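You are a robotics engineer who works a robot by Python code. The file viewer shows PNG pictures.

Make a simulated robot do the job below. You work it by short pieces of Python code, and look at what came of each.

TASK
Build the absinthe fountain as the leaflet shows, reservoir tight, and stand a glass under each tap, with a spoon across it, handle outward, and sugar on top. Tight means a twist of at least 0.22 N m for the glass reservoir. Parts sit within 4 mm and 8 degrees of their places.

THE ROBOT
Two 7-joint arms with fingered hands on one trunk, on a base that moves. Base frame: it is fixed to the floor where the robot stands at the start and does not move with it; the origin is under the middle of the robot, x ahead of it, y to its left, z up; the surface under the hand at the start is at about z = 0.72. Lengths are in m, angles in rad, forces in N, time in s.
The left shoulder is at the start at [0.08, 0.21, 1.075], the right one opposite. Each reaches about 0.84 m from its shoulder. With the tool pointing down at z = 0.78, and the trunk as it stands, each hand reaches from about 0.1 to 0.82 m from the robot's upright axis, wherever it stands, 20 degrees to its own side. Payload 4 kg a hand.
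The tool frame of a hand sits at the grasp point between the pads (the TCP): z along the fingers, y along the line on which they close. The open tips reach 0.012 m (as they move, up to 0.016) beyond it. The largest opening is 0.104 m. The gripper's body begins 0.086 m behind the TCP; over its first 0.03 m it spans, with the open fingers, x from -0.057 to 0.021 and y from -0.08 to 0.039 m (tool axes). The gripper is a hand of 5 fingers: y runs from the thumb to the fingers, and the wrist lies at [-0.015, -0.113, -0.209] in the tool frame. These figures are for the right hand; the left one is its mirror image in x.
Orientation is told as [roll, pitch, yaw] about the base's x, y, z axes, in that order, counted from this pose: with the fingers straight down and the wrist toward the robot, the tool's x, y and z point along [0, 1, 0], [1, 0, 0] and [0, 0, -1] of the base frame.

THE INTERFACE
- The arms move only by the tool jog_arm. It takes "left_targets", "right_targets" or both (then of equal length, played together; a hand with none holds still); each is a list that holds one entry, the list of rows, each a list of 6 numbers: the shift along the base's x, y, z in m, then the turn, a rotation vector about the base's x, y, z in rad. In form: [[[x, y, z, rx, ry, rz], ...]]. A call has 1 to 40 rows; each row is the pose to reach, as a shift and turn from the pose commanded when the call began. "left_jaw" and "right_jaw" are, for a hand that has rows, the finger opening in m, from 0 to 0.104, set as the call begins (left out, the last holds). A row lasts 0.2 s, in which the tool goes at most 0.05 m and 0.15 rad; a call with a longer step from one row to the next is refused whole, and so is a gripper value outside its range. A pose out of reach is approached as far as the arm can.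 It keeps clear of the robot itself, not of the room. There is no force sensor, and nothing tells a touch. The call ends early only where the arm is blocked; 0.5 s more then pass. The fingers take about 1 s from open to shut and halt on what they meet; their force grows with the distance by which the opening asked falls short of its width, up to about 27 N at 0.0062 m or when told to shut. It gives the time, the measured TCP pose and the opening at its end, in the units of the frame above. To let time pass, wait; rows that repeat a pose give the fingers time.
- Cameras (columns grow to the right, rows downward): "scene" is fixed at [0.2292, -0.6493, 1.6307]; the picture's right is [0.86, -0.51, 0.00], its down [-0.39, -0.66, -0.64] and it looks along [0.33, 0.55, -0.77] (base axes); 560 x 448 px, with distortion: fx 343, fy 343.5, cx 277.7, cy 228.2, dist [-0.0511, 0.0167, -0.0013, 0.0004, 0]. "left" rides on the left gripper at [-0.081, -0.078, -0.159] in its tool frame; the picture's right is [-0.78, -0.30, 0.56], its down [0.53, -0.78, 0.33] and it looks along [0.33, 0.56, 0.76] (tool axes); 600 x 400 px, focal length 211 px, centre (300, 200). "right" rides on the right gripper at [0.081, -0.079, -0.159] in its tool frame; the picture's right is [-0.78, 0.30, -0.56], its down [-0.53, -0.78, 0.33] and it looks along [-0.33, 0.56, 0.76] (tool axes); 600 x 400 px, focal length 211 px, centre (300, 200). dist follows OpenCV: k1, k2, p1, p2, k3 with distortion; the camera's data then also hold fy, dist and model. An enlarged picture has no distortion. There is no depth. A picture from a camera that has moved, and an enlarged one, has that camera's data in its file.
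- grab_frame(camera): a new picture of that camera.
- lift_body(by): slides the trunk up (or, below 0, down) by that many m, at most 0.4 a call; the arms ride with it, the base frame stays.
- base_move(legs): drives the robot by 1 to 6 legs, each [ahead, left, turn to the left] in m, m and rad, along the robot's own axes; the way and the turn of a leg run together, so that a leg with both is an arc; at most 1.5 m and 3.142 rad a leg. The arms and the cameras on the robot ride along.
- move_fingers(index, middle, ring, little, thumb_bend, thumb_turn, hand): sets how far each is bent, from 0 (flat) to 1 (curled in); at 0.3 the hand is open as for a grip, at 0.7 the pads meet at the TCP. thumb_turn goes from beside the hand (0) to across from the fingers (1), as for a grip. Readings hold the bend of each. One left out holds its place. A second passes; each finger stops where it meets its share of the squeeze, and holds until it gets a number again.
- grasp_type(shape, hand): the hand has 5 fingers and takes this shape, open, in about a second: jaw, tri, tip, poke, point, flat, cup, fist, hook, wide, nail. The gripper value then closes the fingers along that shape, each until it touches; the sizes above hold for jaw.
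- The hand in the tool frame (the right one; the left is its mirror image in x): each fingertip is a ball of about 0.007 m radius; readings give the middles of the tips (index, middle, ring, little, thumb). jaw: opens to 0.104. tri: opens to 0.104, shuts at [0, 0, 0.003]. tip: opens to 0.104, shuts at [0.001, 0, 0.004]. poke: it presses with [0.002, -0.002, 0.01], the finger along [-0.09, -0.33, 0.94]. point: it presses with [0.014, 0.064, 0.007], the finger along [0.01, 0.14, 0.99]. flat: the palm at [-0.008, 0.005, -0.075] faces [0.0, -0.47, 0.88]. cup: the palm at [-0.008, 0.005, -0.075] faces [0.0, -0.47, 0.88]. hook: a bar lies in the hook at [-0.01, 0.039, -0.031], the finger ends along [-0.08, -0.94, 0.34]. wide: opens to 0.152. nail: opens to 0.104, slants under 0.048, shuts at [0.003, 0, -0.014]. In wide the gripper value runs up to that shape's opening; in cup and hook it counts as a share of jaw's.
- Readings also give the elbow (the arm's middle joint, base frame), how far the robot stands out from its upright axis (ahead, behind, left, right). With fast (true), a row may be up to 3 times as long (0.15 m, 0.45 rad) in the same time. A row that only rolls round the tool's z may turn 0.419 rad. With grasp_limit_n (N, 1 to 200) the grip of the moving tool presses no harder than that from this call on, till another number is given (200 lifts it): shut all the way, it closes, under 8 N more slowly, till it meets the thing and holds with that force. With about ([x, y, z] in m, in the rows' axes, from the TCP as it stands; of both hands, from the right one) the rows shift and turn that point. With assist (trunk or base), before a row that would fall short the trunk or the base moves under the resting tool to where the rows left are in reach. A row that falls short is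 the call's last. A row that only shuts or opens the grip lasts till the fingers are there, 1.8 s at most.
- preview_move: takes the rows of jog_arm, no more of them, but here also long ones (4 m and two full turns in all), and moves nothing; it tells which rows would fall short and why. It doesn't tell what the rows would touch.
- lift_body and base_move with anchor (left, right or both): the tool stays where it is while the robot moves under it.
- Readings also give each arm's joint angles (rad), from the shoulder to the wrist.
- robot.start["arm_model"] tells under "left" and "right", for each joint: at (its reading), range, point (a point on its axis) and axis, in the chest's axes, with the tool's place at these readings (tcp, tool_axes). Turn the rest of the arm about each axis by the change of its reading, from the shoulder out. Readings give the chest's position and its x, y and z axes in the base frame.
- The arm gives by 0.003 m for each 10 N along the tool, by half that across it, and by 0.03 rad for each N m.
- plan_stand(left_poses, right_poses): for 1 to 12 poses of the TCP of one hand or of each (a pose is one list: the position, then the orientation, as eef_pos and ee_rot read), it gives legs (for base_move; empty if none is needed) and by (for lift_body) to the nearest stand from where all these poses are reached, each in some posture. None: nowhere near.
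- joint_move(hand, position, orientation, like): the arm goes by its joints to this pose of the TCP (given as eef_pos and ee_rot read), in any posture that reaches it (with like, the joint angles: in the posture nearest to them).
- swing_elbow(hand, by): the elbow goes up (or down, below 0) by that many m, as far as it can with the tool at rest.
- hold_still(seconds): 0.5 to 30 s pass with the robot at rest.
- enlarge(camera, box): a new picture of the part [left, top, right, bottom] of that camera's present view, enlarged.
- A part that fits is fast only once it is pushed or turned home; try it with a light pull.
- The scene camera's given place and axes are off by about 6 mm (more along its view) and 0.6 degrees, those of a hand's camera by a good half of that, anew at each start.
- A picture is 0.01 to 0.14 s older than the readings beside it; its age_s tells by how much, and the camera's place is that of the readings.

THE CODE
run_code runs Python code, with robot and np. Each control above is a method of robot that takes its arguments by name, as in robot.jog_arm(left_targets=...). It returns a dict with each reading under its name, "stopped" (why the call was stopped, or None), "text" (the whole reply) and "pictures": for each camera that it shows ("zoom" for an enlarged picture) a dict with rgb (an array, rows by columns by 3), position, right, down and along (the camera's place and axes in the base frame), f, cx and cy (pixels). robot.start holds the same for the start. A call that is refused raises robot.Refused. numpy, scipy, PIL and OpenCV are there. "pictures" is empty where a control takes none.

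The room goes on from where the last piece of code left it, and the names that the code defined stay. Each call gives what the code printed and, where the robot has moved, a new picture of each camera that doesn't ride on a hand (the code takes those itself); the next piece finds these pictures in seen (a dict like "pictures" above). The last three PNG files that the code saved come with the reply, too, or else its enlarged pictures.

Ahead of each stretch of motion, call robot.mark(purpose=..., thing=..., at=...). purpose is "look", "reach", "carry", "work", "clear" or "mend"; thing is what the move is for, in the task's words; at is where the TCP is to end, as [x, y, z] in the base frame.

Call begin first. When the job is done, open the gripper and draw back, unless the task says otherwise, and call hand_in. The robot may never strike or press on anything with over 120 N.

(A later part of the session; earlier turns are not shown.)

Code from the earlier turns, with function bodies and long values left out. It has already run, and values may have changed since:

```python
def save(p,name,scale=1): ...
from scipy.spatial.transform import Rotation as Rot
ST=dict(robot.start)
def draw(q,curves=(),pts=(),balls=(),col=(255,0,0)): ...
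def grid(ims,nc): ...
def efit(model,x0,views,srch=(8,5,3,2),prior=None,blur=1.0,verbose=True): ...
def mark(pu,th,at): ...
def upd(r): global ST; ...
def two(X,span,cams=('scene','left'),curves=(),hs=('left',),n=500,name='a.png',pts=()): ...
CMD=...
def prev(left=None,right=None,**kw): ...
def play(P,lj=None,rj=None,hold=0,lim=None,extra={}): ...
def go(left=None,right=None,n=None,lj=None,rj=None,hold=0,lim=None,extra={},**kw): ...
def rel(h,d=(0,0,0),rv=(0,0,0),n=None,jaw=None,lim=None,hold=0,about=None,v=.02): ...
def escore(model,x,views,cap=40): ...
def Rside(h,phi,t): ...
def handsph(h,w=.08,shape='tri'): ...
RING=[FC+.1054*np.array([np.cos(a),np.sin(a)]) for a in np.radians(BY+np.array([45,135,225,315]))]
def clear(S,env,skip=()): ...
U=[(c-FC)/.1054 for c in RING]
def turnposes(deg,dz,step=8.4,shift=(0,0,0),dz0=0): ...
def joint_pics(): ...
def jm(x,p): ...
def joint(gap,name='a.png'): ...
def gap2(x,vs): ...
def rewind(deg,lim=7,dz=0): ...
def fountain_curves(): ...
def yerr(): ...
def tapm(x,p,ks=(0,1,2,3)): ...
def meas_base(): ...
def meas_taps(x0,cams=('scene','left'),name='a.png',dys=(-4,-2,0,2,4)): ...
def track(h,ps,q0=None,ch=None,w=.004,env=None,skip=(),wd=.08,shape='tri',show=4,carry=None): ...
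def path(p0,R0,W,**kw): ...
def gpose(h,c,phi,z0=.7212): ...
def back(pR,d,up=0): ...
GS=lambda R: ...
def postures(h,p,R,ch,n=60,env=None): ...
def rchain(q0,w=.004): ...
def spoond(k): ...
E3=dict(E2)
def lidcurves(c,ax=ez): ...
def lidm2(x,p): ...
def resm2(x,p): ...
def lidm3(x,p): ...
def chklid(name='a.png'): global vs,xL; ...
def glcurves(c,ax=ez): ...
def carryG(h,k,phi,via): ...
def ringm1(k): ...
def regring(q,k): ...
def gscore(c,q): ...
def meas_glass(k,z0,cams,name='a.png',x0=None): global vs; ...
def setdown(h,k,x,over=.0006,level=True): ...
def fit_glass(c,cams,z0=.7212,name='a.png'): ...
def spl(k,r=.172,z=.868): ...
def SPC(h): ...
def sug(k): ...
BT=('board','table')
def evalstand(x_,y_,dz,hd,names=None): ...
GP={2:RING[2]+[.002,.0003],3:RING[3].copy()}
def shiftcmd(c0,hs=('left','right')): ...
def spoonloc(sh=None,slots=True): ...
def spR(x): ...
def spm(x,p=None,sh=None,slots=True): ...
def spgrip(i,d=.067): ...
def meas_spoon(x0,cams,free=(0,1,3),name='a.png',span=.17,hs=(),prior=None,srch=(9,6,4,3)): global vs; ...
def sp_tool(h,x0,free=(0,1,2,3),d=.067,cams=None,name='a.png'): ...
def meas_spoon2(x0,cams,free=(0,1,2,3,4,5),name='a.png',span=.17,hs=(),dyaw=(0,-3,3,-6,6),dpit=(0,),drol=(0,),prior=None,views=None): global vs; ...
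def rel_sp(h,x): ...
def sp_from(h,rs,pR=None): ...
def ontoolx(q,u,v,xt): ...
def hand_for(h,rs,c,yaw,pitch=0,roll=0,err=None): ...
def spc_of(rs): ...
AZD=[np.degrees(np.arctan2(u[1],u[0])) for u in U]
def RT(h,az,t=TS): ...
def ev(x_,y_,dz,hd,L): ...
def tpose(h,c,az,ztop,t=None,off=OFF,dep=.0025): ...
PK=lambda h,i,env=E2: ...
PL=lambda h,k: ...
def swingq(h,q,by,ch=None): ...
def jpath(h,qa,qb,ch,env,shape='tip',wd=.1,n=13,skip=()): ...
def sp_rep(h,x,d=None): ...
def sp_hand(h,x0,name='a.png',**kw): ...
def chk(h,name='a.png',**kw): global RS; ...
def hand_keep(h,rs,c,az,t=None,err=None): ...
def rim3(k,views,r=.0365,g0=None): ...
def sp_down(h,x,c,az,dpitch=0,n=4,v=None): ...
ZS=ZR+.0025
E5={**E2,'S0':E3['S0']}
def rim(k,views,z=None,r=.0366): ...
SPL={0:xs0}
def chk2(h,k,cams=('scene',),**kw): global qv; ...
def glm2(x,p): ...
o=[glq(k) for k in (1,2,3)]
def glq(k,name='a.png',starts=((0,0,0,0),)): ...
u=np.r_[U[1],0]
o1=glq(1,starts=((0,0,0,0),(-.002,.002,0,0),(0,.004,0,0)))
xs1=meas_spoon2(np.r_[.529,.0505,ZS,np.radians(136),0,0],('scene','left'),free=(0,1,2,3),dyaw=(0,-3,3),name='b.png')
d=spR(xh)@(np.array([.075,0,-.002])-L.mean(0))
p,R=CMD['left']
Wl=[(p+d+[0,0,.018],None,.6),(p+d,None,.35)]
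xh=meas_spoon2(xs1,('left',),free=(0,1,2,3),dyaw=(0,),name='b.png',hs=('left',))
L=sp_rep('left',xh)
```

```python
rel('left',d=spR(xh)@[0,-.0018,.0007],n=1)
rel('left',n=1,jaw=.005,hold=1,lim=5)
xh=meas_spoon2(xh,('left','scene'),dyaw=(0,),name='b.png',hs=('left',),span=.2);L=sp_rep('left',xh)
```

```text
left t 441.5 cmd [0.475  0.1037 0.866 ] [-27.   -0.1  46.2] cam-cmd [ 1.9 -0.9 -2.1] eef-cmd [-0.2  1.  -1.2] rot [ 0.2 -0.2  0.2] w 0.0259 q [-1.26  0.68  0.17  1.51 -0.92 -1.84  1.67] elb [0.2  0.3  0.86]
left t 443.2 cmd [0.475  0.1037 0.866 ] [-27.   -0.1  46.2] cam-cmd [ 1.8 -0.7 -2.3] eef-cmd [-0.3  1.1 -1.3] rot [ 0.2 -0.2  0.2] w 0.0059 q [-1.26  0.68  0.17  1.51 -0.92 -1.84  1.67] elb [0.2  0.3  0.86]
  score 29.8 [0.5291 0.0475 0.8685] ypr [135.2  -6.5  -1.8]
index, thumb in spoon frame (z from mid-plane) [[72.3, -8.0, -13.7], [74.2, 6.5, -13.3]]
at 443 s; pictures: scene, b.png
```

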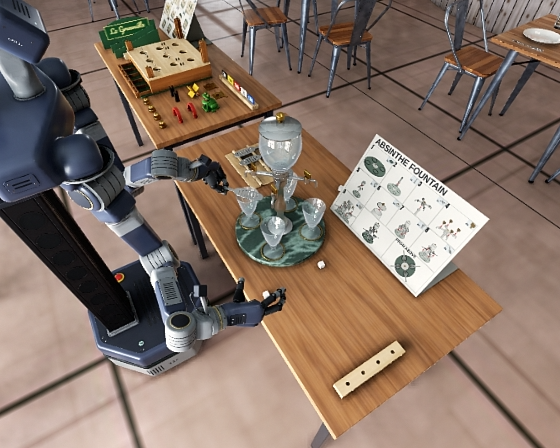

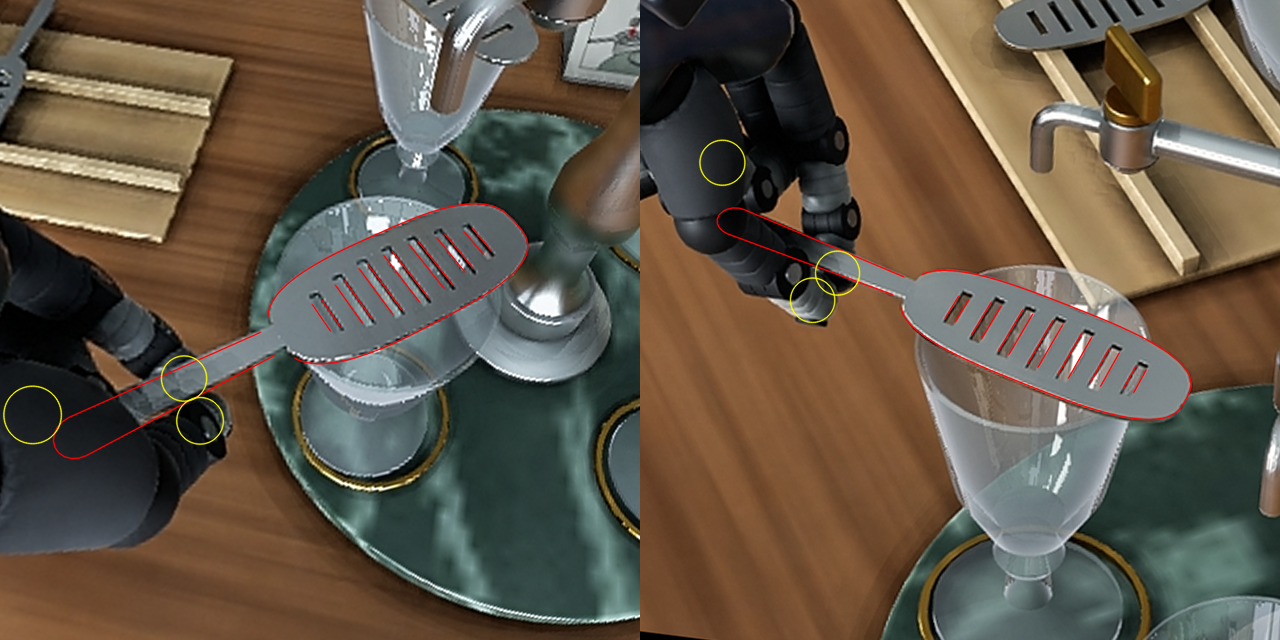

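```python
A=spR(np.r_[0,0,0,np.radians(AZD[1]),0,0])
def sp_onrim(x0,cams,name='b.png',hs=()):
    x0=np.array(x0);vv=[b for a,b in two(x0[:3]+spR(x0)[:,0]*.03,.2,cams=cams,hs=(),n=700,name=name)]
    f=lambda z:np.r_[z[0],z[1],ZS+.0003+.031*abs(np.sin(z[3])),z[2],z[3],0]
    out=[]
    for q in vv:
        z=efit(lambda z,p:spm(f(z)),np.r_[x0[:2],x0[3:5]],[q],srch=(9,6,4,3,2),verbose=False);print(q['cam'],f(z)[:3].round(4),np.degrees(z[2:]).round(1));out.append(f(z))
    save(grid([draw(q,spm(x),[]) for q,x in zip(vv,out)],len(vv)),name);return out
xx=sp_onrim(np.r_[.5303,.0485,0.867,xh[3],-.1,0],('scene','left'))
o1=glq(1)
```

```text
scene [0.5297 0.0483 0.8674] [134.6  -6.3]
left [0.5302 0.0475 0.8674] [134.5  -6.2]
1 foot-ring [-1.3  4. ] lean [0.2 0.5] rim [0.5281 0.0556]
at 443 s; pictures: b.png, a.png
```

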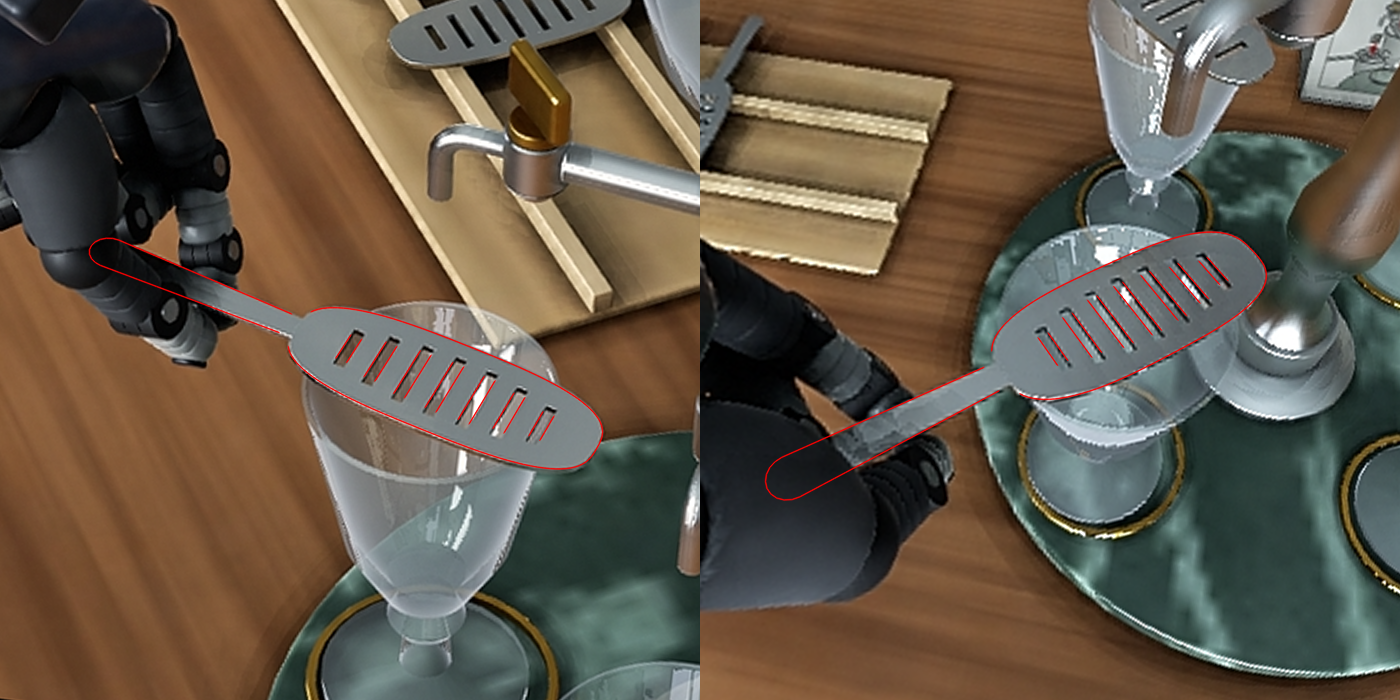

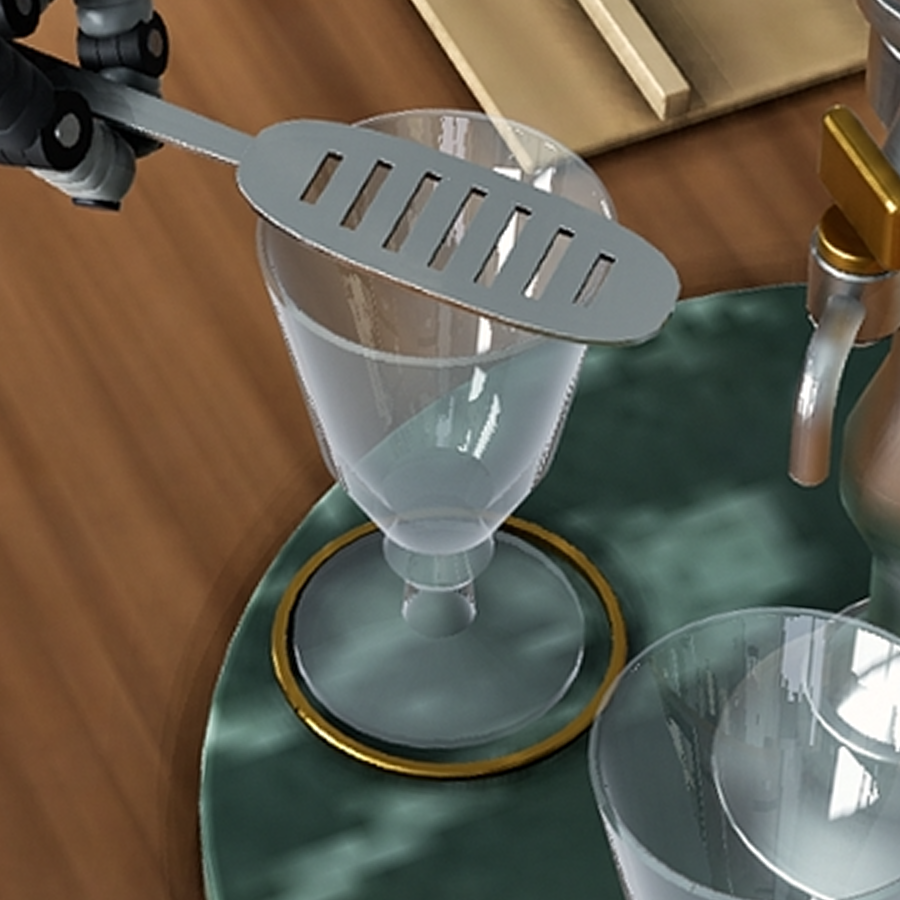

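```python
rel('left',d=(0,0,.004),n=2)
x6=meas_spoon2(xx[0]+[0,0,.002,0,0,0],('left','scene'),dyaw=(0,),dpit=(0,-2),name='b.png',hs=('left',),span=.2);L=sp_rep('left',x6)
xx2=sp_onrim(x6,('scene','left'),name='a.png')
```

```text
left t 444.1 cmd [0.475  0.1037 0.87  ] [-27.   -0.1  46.2] cam-cmd [ 0.6  0.5 -3.1] eef-cmd [ 1.8 -0.1 -1.9] rot [ 0.2 -0.3  0.2] w 0.0053 q [-1.26  0.69  0.17  1.51 -0.92 -1.84  1.66] elb [0.2  0.3  0.86]
  score 28.6 [0.5299 0.0477 0.8677] ypr [134.9  -8.8  -1.7]
  score 28.6 [0.5299 0.0477 0.8677] ypr [134.9  -8.8  -1.8]
index, thumb in spoon frame (z from mid-plane) [[75.7, -8.3, -12.8], [76.0, 8.0, -14.0]]
scene [0.5299 0.0475 0.8682] [134.1  -7.7]
left [0.5282 0.0485 0.8682] [134.   -7.8]
at 444 s; pictures: scene, b.png, a.png
```

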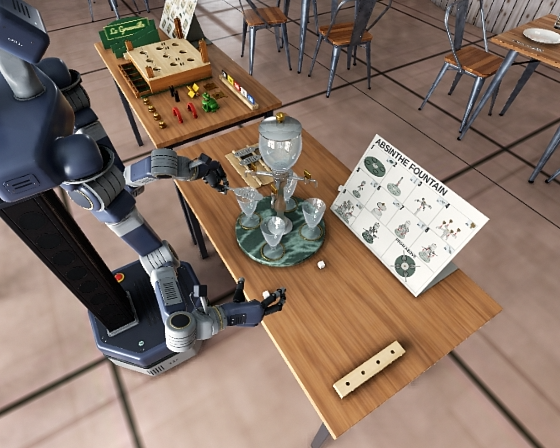

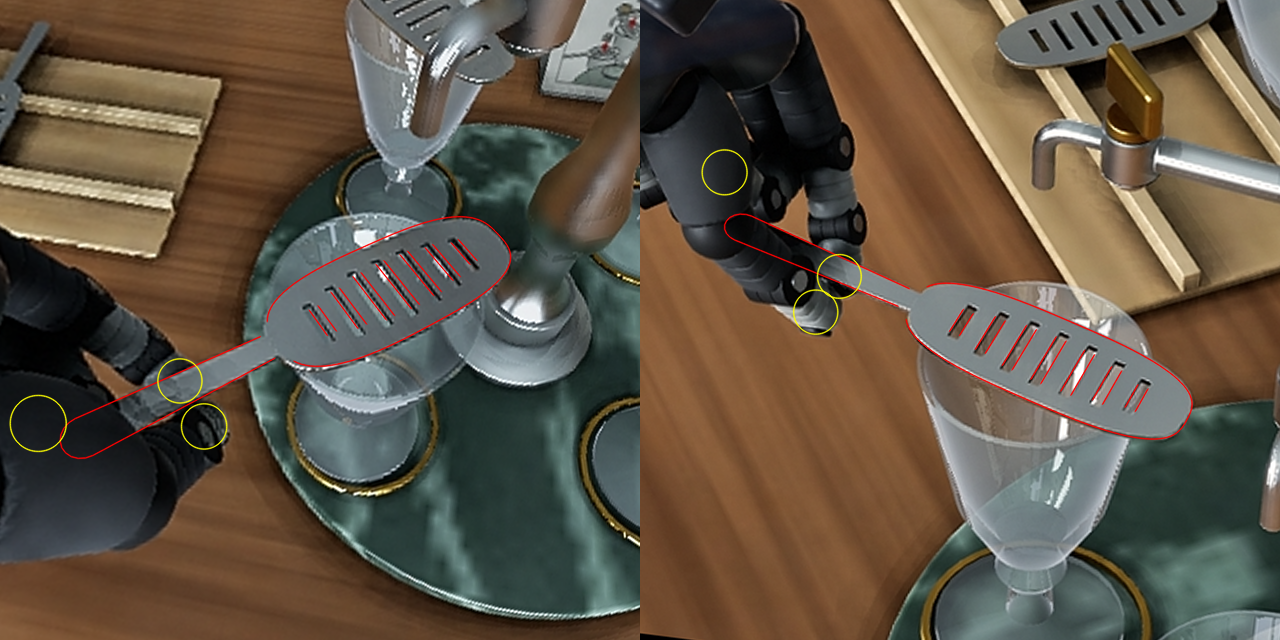

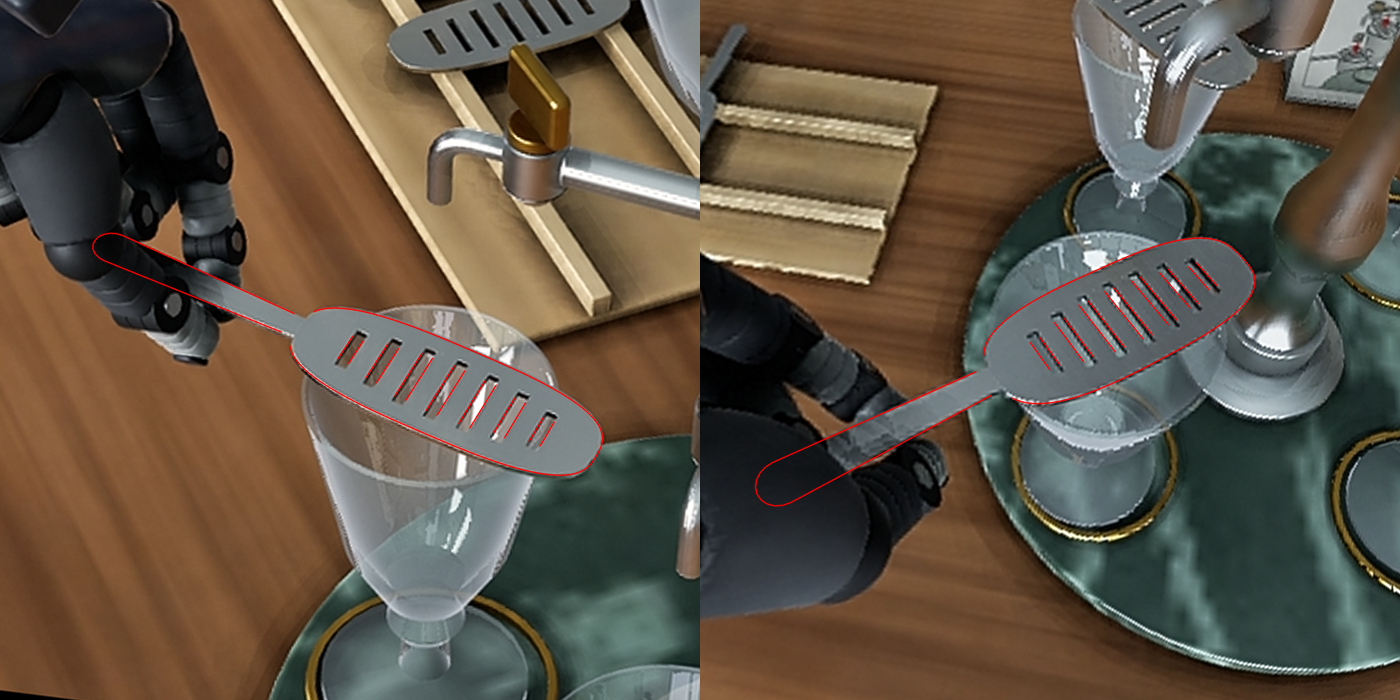

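```python
p,R=CMD['left'];xc=xx2[0];cin=xc[:3]-spR(xc)[:,0]*.031
def about(p,R,c,a):
    Q=Rot.from_euler('z',a,degrees=True).as_matrix();return c+Q@(p-c),Q@R
rows=[]
for f in (.1,.35,.65,.9,1):
    pp,RR=about(p,R,cin,-23*f);rows.append((pp+[0,0,-.006*f],RR))
dirn=np.array([np.cos(np.radians(111)),np.sin(np.radians(111)),0])*.0066
p2,R2=rows[-1];rows+=[(p2+dirn*.5,R2),(p2+dirn,R2),(p2+dirn,R2)]
for f in (.1,.35,.65,.9,1):
    rows.append(about(p2+dirn,R2,cin+dirn,23*f))
track('left',rows,env={k:v for k,v in E5.items() if k!='G1'},wd=.01,shape='tip')
play({'left':rows},hold=1)
x_=xc.copy();x_[:3]+=dirn;x_[4]=np.radians(-4.5);x_[2]=.8665
xx2=sp_onrim(x_,('scene','left'),name='b.png');o1=glq(1)
print('spoon-rim',(A.T@np.r_[xx2[0][:2]-(RING[1]+[-.001,.004]),0]*1e3).round(1))
```

```text
left err 0.000 arm (0.121, 'taps', 3) hand (0.087, 'taps', 0) torso 0.02 lim 0.19 q [-1.31  0.66  0.25  1.55 -0.95 -1.81  1.63] elb [[0.21, 0.33, 0.84], [0.2, 0.33, 0.84], [0.19, 0.3, 0.85]]
left t 447.2 cmd [0.4726 0.1098 0.864 ] [-27.   -0.1  46.2] cam-cmd [ 0.7  0.7 -1. ] eef-cmd [ 0.6 -0.  -1.2] rot [ 0.2 -0.1  0.3] w 0.001 q [-1.27  0.66  0.18  1.54 -0.93 -1.84  1.66] elb [0.2  0.3  0.85]
scene [0.5265 0.0483 0.8673] [132.9  -6.1]
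left [0.5268 0.0497 0.8666] [131.7  -4.8]
1 foot-ring [-1.2  4.3] lean [-0.  -0.2] rim [0.5277 0.0544]
spoon-rim [-3.2  5.5  0. ]
at 447 s; pictures: scene, b.png, a.png
```

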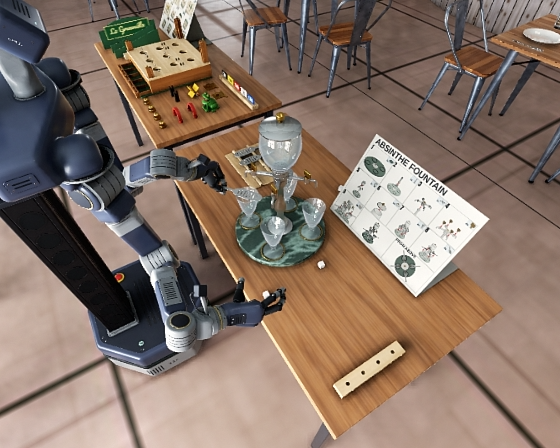

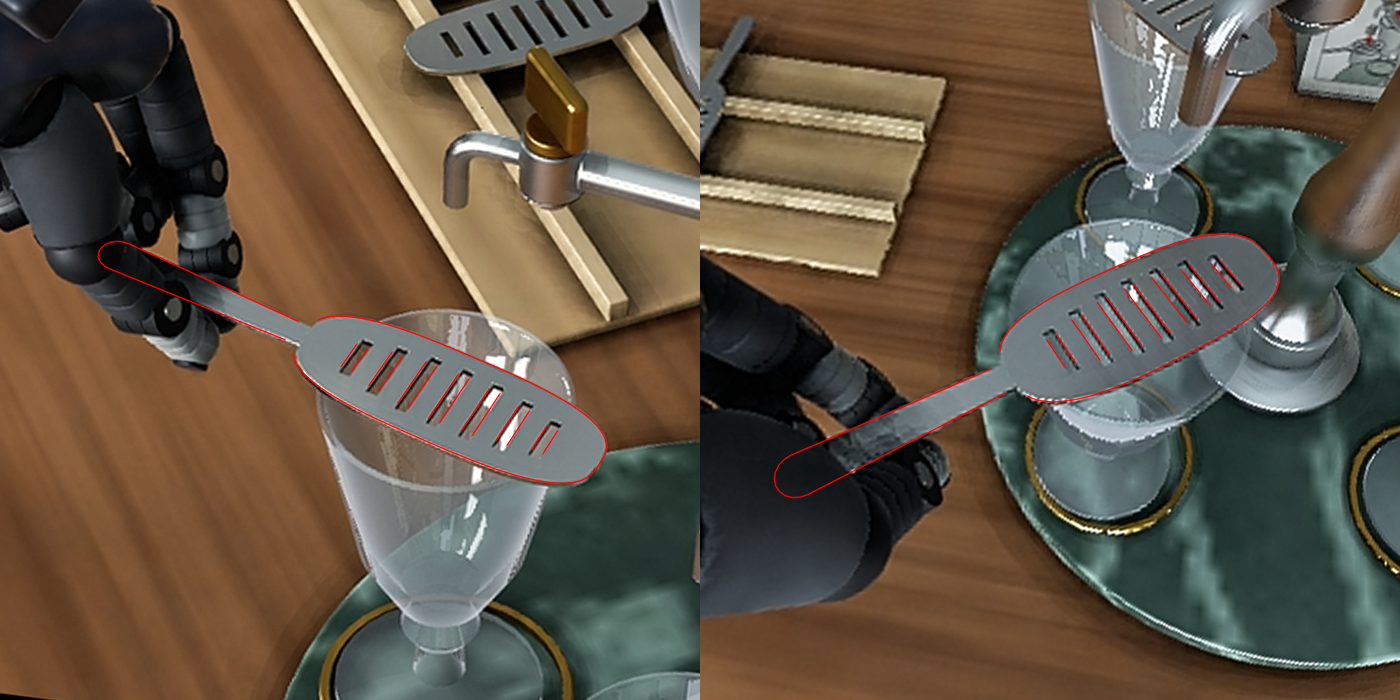

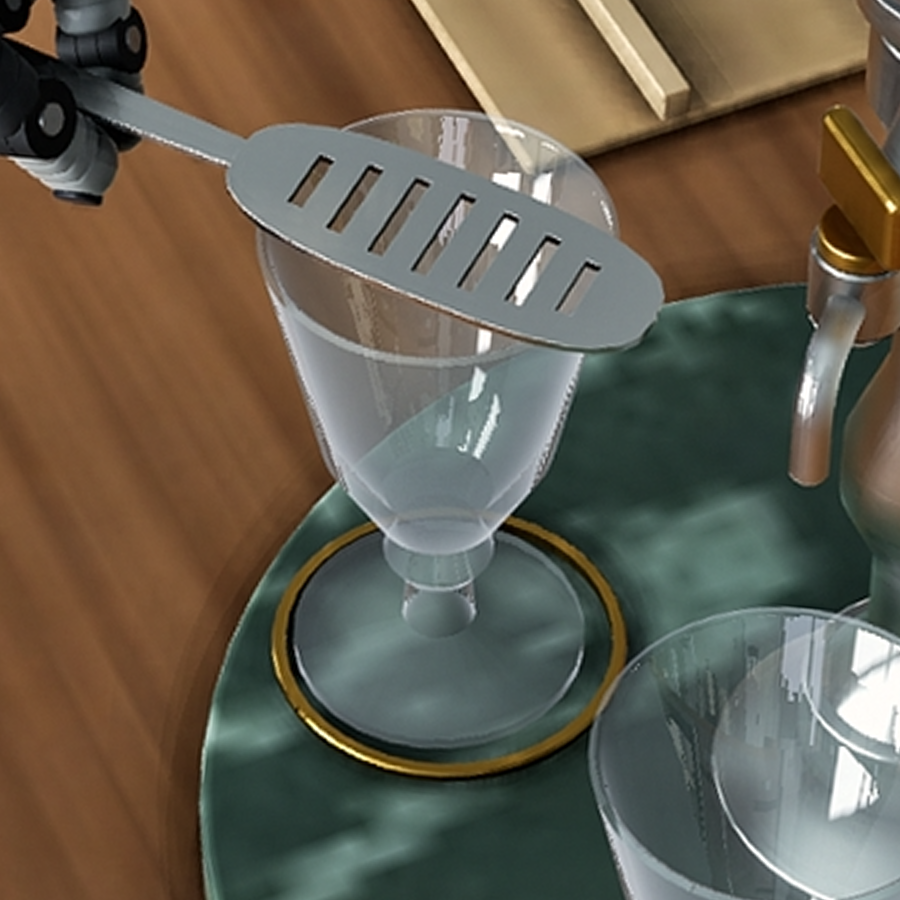

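```python
p,R=CMD['left'];xc=xx2[0];cv_=xc[:3]+spR(xc)[:,0]*.08
dirn=np.r_[U[1],0]*.003
rows=[]
for f in (.2,.5,.8,1):
    pp,RR=about(p,R,cv_,5*f);rows.append((pp+dirn*f,RR))
play({'left':rows},hold=1)
x_=xc.copy();x_[:3]+=dirn
x6=meas_spoon2(x_,('left','scene'),dyaw=(0,2,4),dpit=(0,),drol=(0,-8,8),name='a.png',hs=('left',),span=.2);L=sp_rep('left',x6)
xx2=sp_onrim(x6,('scene','left'),name='b.png')
for x in xx2: print('spoon-rim',(A.T@np.r_[x[:2]-(RING[1]+[-.001,.004]),0]*1e3).round(1))
```

```text
left t 448.4 cmd [0.4702 0.1119 0.864 ] [-27.   -0.1  51.2] cam-cmd [ 0.7  1.2 -1.2] eef-cmd [ 0.8  0.2 -2. ] rot [ 0.3 -0.3  0.1] w 0.0009 q [-1.28  0.69  0.18  1.5  -0.97 -1.88  1.73] elb [0.19 0.3  0.86]
  score 32.0 [0.5262 0.0532 0.8658] ypr [132.6  -4.6  -1.7]
  score 32.0 [0.5262 0.0532 0.8658] ypr [132.6  -4.6  -1.7]
  score 32.0 [0.5262 0.0532 0.8658] ypr [132.6  -4.6  -1.7]
index, thumb in spoon frame (z from mid-plane) [[79.6, -5.6, -11.8], [78.9, 9.3, -10.7]]
scene [0.5259 0.0524 0.8667] [132.9  -5. ]
left [0.5258 0.0532 0.8664] [132.5  -4.5]
spoon-rim [0. 3. 0.]
spoon-rim [0.6 2.4 0. ]
at 448 s; pictures: scene, a.png, b.png
```

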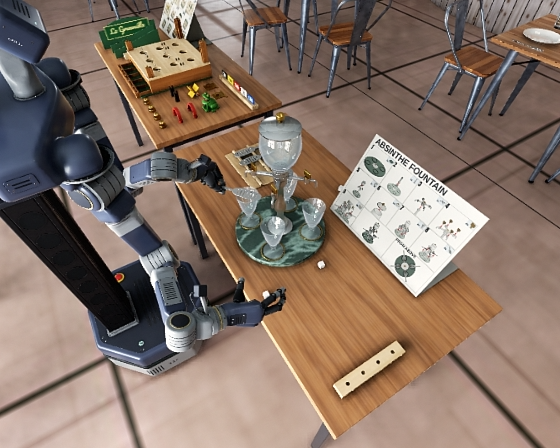

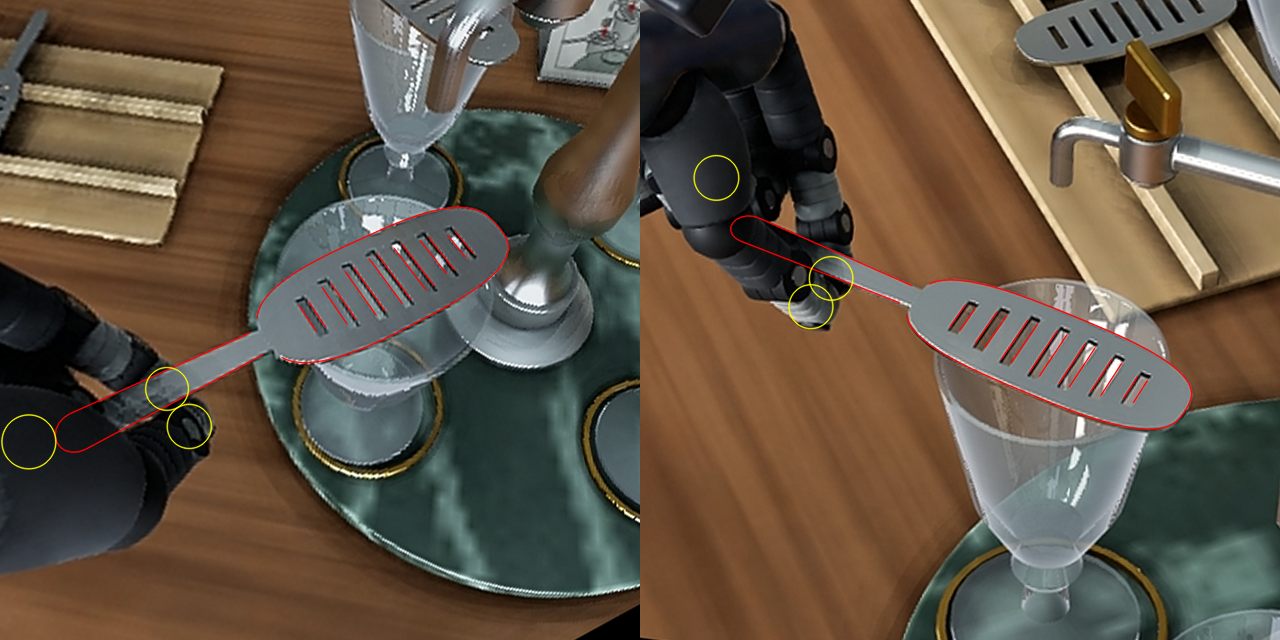

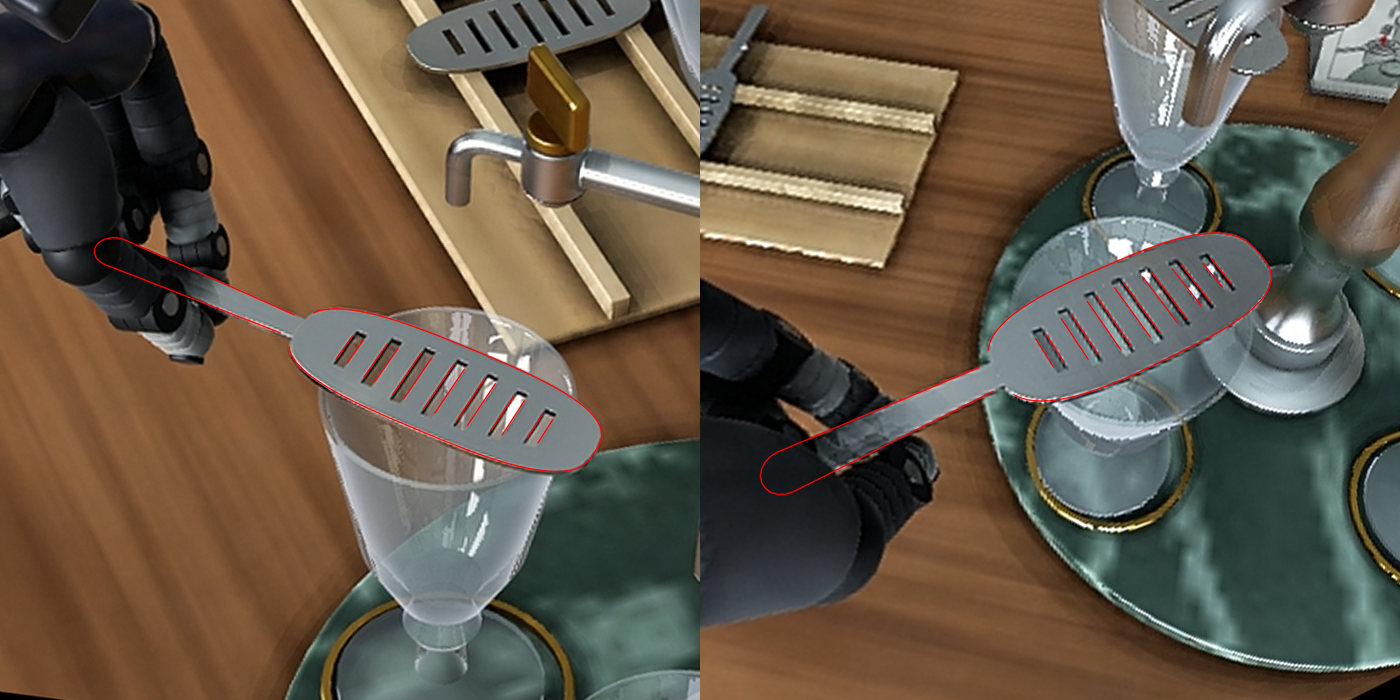

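```python
p,R=CMD['left'];xc=xx2[0];cv_=xc[:3]+spR(xc)[:,0]*.08
rows=[]
for f in (.2,.5,.8,1):
    pp,RR=about(p,R,cv_,5*f);rows.append((pp+np.array([0,0,-.005])*f,RR))
play({'left':rows},hold=1)
x_=xc.copy();x_[4]=np.radians(-2);x_[2]=.865
x6=meas_spoon2(x_,('left','scene'),dyaw=(0,2),dpit=(0,),name='a.png',hs=('left',),span=.2);L=sp_rep('left',x6)
xx2=sp_onrim(x6,('scene','left'),name='b.png')
for x in xx2+[x6]: print('spoon-rim',(A.T@np.r_[x[:2]-(RING[1]+[-.001,.004]),0]*1e3).round(1))
```

```text
left t 449.8 cmd [0.4701 0.1118 0.859 ] [-27.   -0.1  56.2] cam-cmd [ 2.3 -0.4 -1.3] eef-cmd [ 1.8  1.9 -1.8] rot [0.2 0.  0.1] w 0.0009 q [-1.31  0.72  0.22  1.43 -1.01 -1.9   1.8 ] elb [0.19 0.29 0.86]
  score 32.3 [0.5287 0.0536 0.8659] ypr [134.4  -1.4   0. ]
  score 32.3 [0.5287 0.0537 0.8659] ypr [134.4  -1.3  -0. ]
index, thumb in spoon frame (z from mid-plane) [[79.5, -6.5, -12.4], [78.0, 8.4, -11.7]]
scene [0.5288 0.0547 0.8648] [134.7  -1.5]
left [0.5298 0.0536 0.8649] [134.7  -1.7]
spoon-rim [-0.5 -0.7  0. ]
spoon-rim [-1.9 -0.6  0. ]
spoon-rim [-1.1  0.2  0. ]
at 450 s; pictures: scene, a.png, b.png
```

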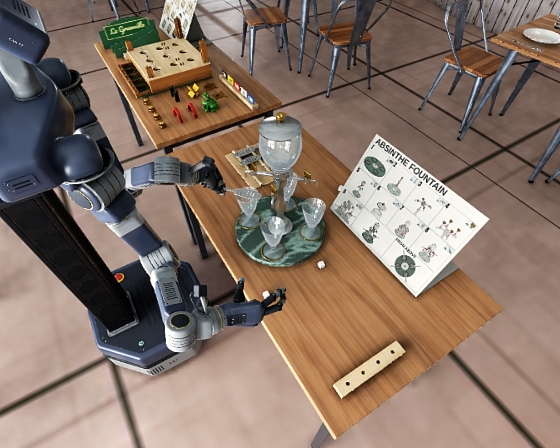

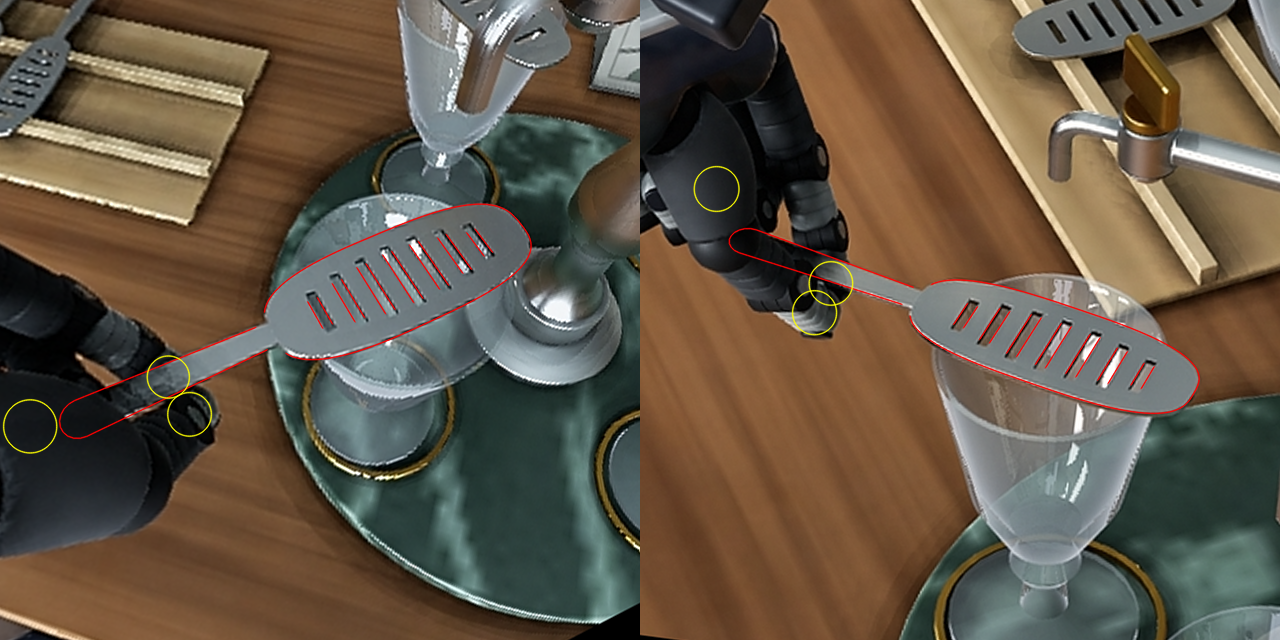

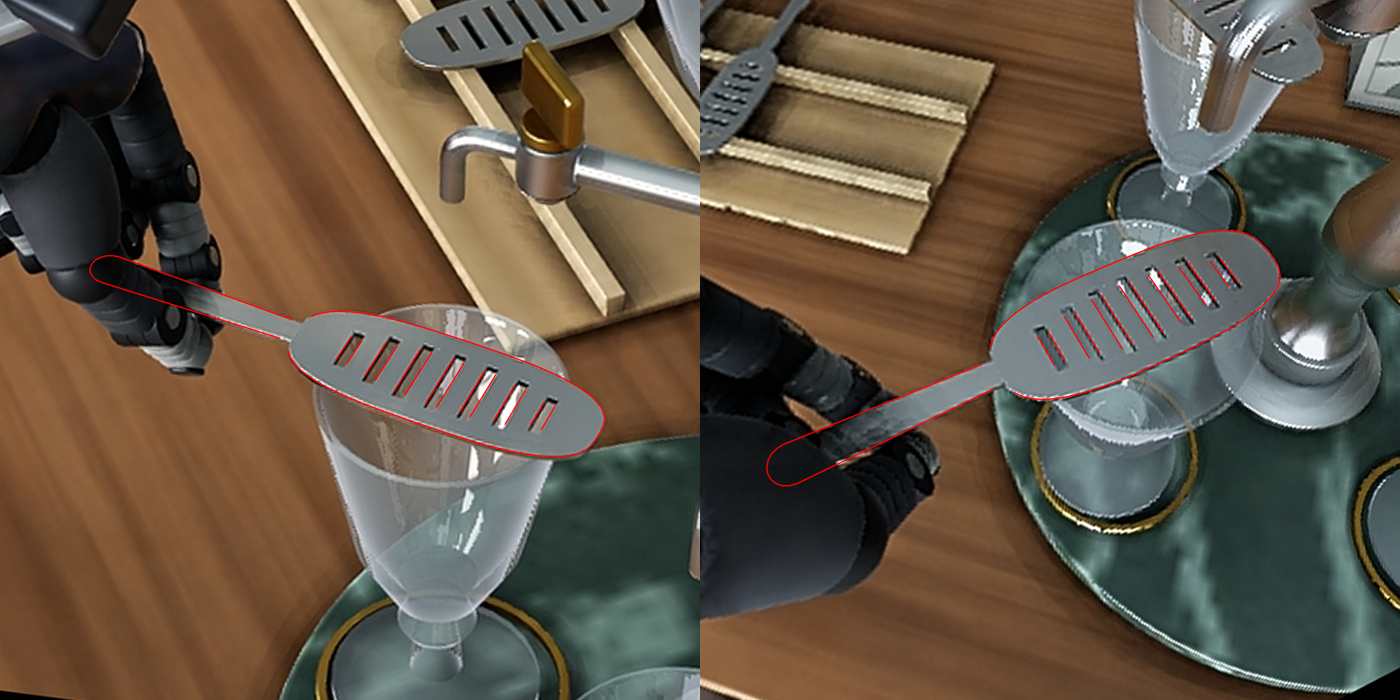

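```python
rel('left',d=(0,0,-.0025),n=2)
mark('clear','spoon',[.50,.57,.92])
rel('left',n=1,jaw=.045,hold=1)
xs1=meas_spoon2(np.r_[.5288,.0547,ZS,np.radians(134.7),0,0],('scene','left'),free=(0,1,2,3),dyaw=(0,),name='b.png',hs=('left',),span=.2);L=sp_rep('left',xs1)
p,R=CMD['left'];E6={**E5,'S1':E3['S1']}
LP=(np.array([.50,.57,.92]),Rside('left',-20,50))
Wl=[(p+[-.003,.003,.035],None,.5),(np.array([.46,.25,.91]),Rside('left',-34,58)),LP]
track('left',path(p,R,Wl),env=E6,wd=.045,shape='tip',show=6)
r=prev(left=Wl)
```

```text
left t 450.4 cmd [0.4701 0.1118 0.8565] [-27.   -0.1  56.2] cam-cmd [ 2.6  1.6 -0.4] eef-cmd [ 1.9  0.1 -0.7] rot [0.3 0.1 0. ] w 0.0009 q [-1.31  0.72  0.23  1.43 -1.01 -1.9   1.81] elb [0.19 0.29 0.86]
left t 451.8 cmd [0.4701 0.1118 0.8565] [-27.   -0.1  56.2] cam-cmd [ 1.8 -1.4 -2.7] eef-cmd [ 3.5 -0.2 -2.3] rot [0.1 0.  0.1] w 0.0444 q [-1.31  0.72  0.23  1.43 -1.01 -1.9   1.81] elb [0.19 0.29 0.86]
  score 31.2 [0.5282 0.0533 0.8653] ypr [135.   0.   0.]
index, thumb in spoon frame (z from mid-plane) [[84.0, -30.2, -14.3], [73.5, 29.5, -12.2]]
  left err 0.000 arm (0.106, 'S1', 0) hand (0.011, 'S1', 0) torso 0.004 lim 0.06 q [-0.64  0.37  1.01  2.38 -0.32 -1.62  0.78] elb [[0.19, 0.28, 0.86], [0.17, 0.34, 0.83], [0.17, 0.38, 0.81], [0.18, 0.4, 0.81], [0.22, 0.39, 0.82]]
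15 rows: every row is in reach
at 452 s; pictures: scene, b.png
```

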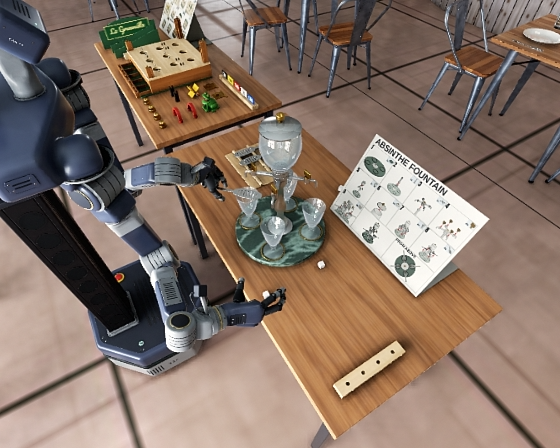

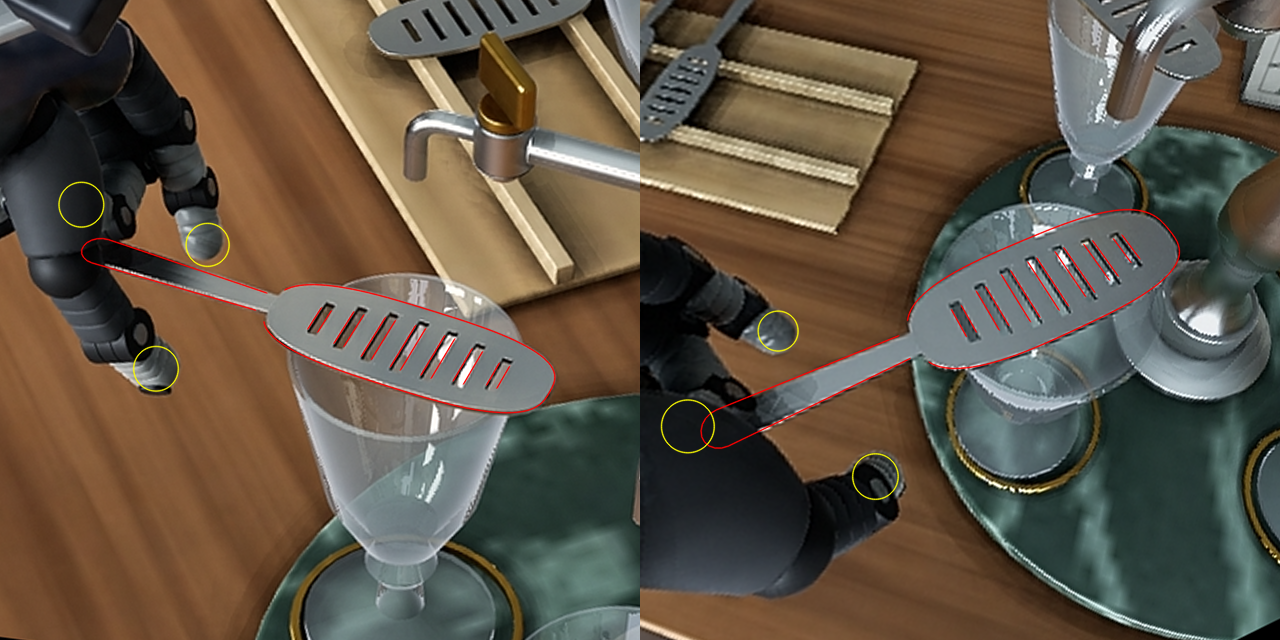

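```python
G1c=RING[1]+[-.001,.004]
def spoon_at(x):
    P=np.array([[a,b,-.00125] for a in np.arange(-.045,.046,.005) for b in (-.014,-.007,0,.007,.014) if abs(a)<.036 or abs(b)<.01]+[[a,0,-.00125] for a in np.arange(.05,.112,.004)])@spR(x).T+x[:3]
    r=np.where(np.arange(len(P))<len(P)-16,.004,.006)
    return lambda Q:(np.linalg.norm(Q[:,None]-P[None],axis=2)-r).min(1)
E6={**E5,'S1':spoon_at(xs1),'S0':spoon_at(SPL[0])}
for h,phis in (('left',(-100,-112,-124)),('right',(20,35))):
  for phi in phis:
    for hg in (.085,.075):
        Rg=Rside(h,phi,22);pg=np.r_[G1c,.737+hg]-Rg[:,2]*.003
        H=handsph(h,.085,'tri');o=[]
        for b in (0,.03,.06):
            pb=back((pg,Rg),b,0)[0];S=np.c_[H[:,:3]@Rg.T+pb,H[:,3]];o.append(clear(S,E6,('G1',)))
        print(h,phi,hg,o)
```

```text
left -100 0.085 [(0.004, 'S1'), (0.017, 'S1'), (0.032, 'S1')]
left -100 0.075 [(0.013, 'S1'), (0.026, 'S1'), (0.04, 'S1')]
left -112 0.085 [(0.012, 'S1'), (0.026, 'S1'), (0.041, 'S1')]
left -112 0.075 [(0.02, 'S1'), (0.034, 'S1'), (0.043, 'G0')]
left -124 0.085 [(0.018, 'S1'), (0.026, 'G0'), (0.023, 'G0')]
left -124 0.075 [(0.027, 'S1'), (0.026, 'G0'), (0.023, 'G0')]
right 20 0.085 [(0.01, 'S1'), (0.024, 'S1'), (0.038, 'S1')]
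right 20 0.075 [(0.018, 'S1'), (0.032, 'S1'), (0.047, 'S1')]
right 35 0.085 [(0.018, 'S1'), (0.029, 'G2'), (0.026, 'G2')]
right 35 0.075 [(0.027, 'S1'), (0.029, 'G2'), (0.026, 'G2')]
at 452 s; pictures: none, as the robot has not moved
```

```python
p,R=CMD['left'];Rg=Rside('left',-115,22);pg=np.r_[G1c,.737+.078]-Rg[:,2]*.003-np.array([.002,0,-.0018])
W1=[(p+[-.003,.003,.035],None,.5),(np.array([.50,.17,.90]),Rside('left',-65,52)),(np.array([.575,.19,.86]),Rside('left',-100,32))]
W2=[(back((pg,Rg),.065,0)[0],Rg)]
q=track('left',path(p,R,W1),env=E6,wd=.045,shape='tip',show=5)
q=track('left',path(*W1[-1],W2),q,env=E6,wd=.1,shape='tri')
q=track('left',path(*W2[-1],[(pg,None)]),q,env=E6,wd=.085,shape='tri',skip=('G1',))
r=prev(left=W1+W2)
```

```text
left err 0.000 arm (0.107, 'S1', 0) hand (0.013, 'S1', 0) torso 0.009 lim 0.09 q [-0.68  0.43  0.63  1.63  0.67 -1.31  0.26] elb [[0.18, 0.3, 0.85], [0.18, 0.35, 0.82], [0.19, 0.39, 0.81], [0.23, 0.38, 0.82]]
  left err 0.000 arm (0.08, 'table', 4) hand (0.035, 'G0', 4) torso 0.082 lim 0.71 q [-0.68  0.5   0.6   1.26  0.94 -1.27 -0.02] elb [[0.23, 0.38, 0.82], [0.23, 0.38, 0.83], [0.24, 0.37, 0.83]]
  left err 0.000 arm (0.065, 'S1', 3) hand (0.017, 'S1', 3) torso 0.074 lim 0.76 q [-0.82  0.48  0.55  1.28  0.92 -1.11  0.06] elb [[0.23, 0.37, 0.83], [0.23, 0.37, 0.83], [0.22, 0.37, 0.83]]
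17 rows: every row is in reach
at 452 s; pictures: scene
```

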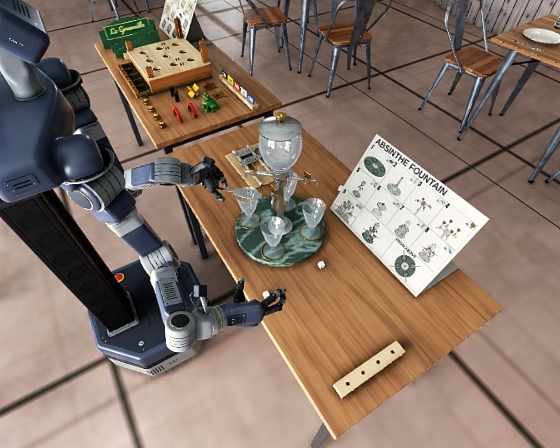

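```python
mark('mend','glass',pg)
go(left=W1)
upd(robot.grasp_type(shape='tri',hand='left'))
go(left=W2,lj=.085)
o1=glq(1,name='b.png')
xs1=meas_spoon2(xs1,('scene',),free=(0,1,3),dyaw=(0,),name='b.png')
vs=two(np.r_[G1c,.82],.22,cams=('scene','left'),hs=('left',),n=640)
```

```text
left t 455.1 cmd [0.575 0.19  0.86 ] [-58.  -0. -10.] cam-cmd [ 0.5  0.5 -1.2] eef-cmd [ 1.2  1.4 -0.9] rot [0.3 0.2 0.2] w 0.0444 q [-0.73  0.45  0.69  1.64  0.64 -1.32  0.24] elb [0.22 0.38 0.82]
left t 457.6 cmd [0.5546 0.1159 0.8179] [-68.   0. -25.] cam-cmd [-0.2 -0.1 -3.5] eef-cmd [ 1.6 -0.6 -2.5] rot [0.1 0.1 0.2] w 0.0863 q [-0.74  0.51  0.67  1.27  0.91 -1.28 -0.03] elb [0.24 0.37 0.83]
1 foot-ring [-1.1  3.5] lean [0.1 0.7] rim [0.5281 0.0556]
  score 37.4 [0.5285 0.0535 0.8653] ypr [134.9   0.    0. ]
at 458 s; pictures: scene, b.png, a.png
```

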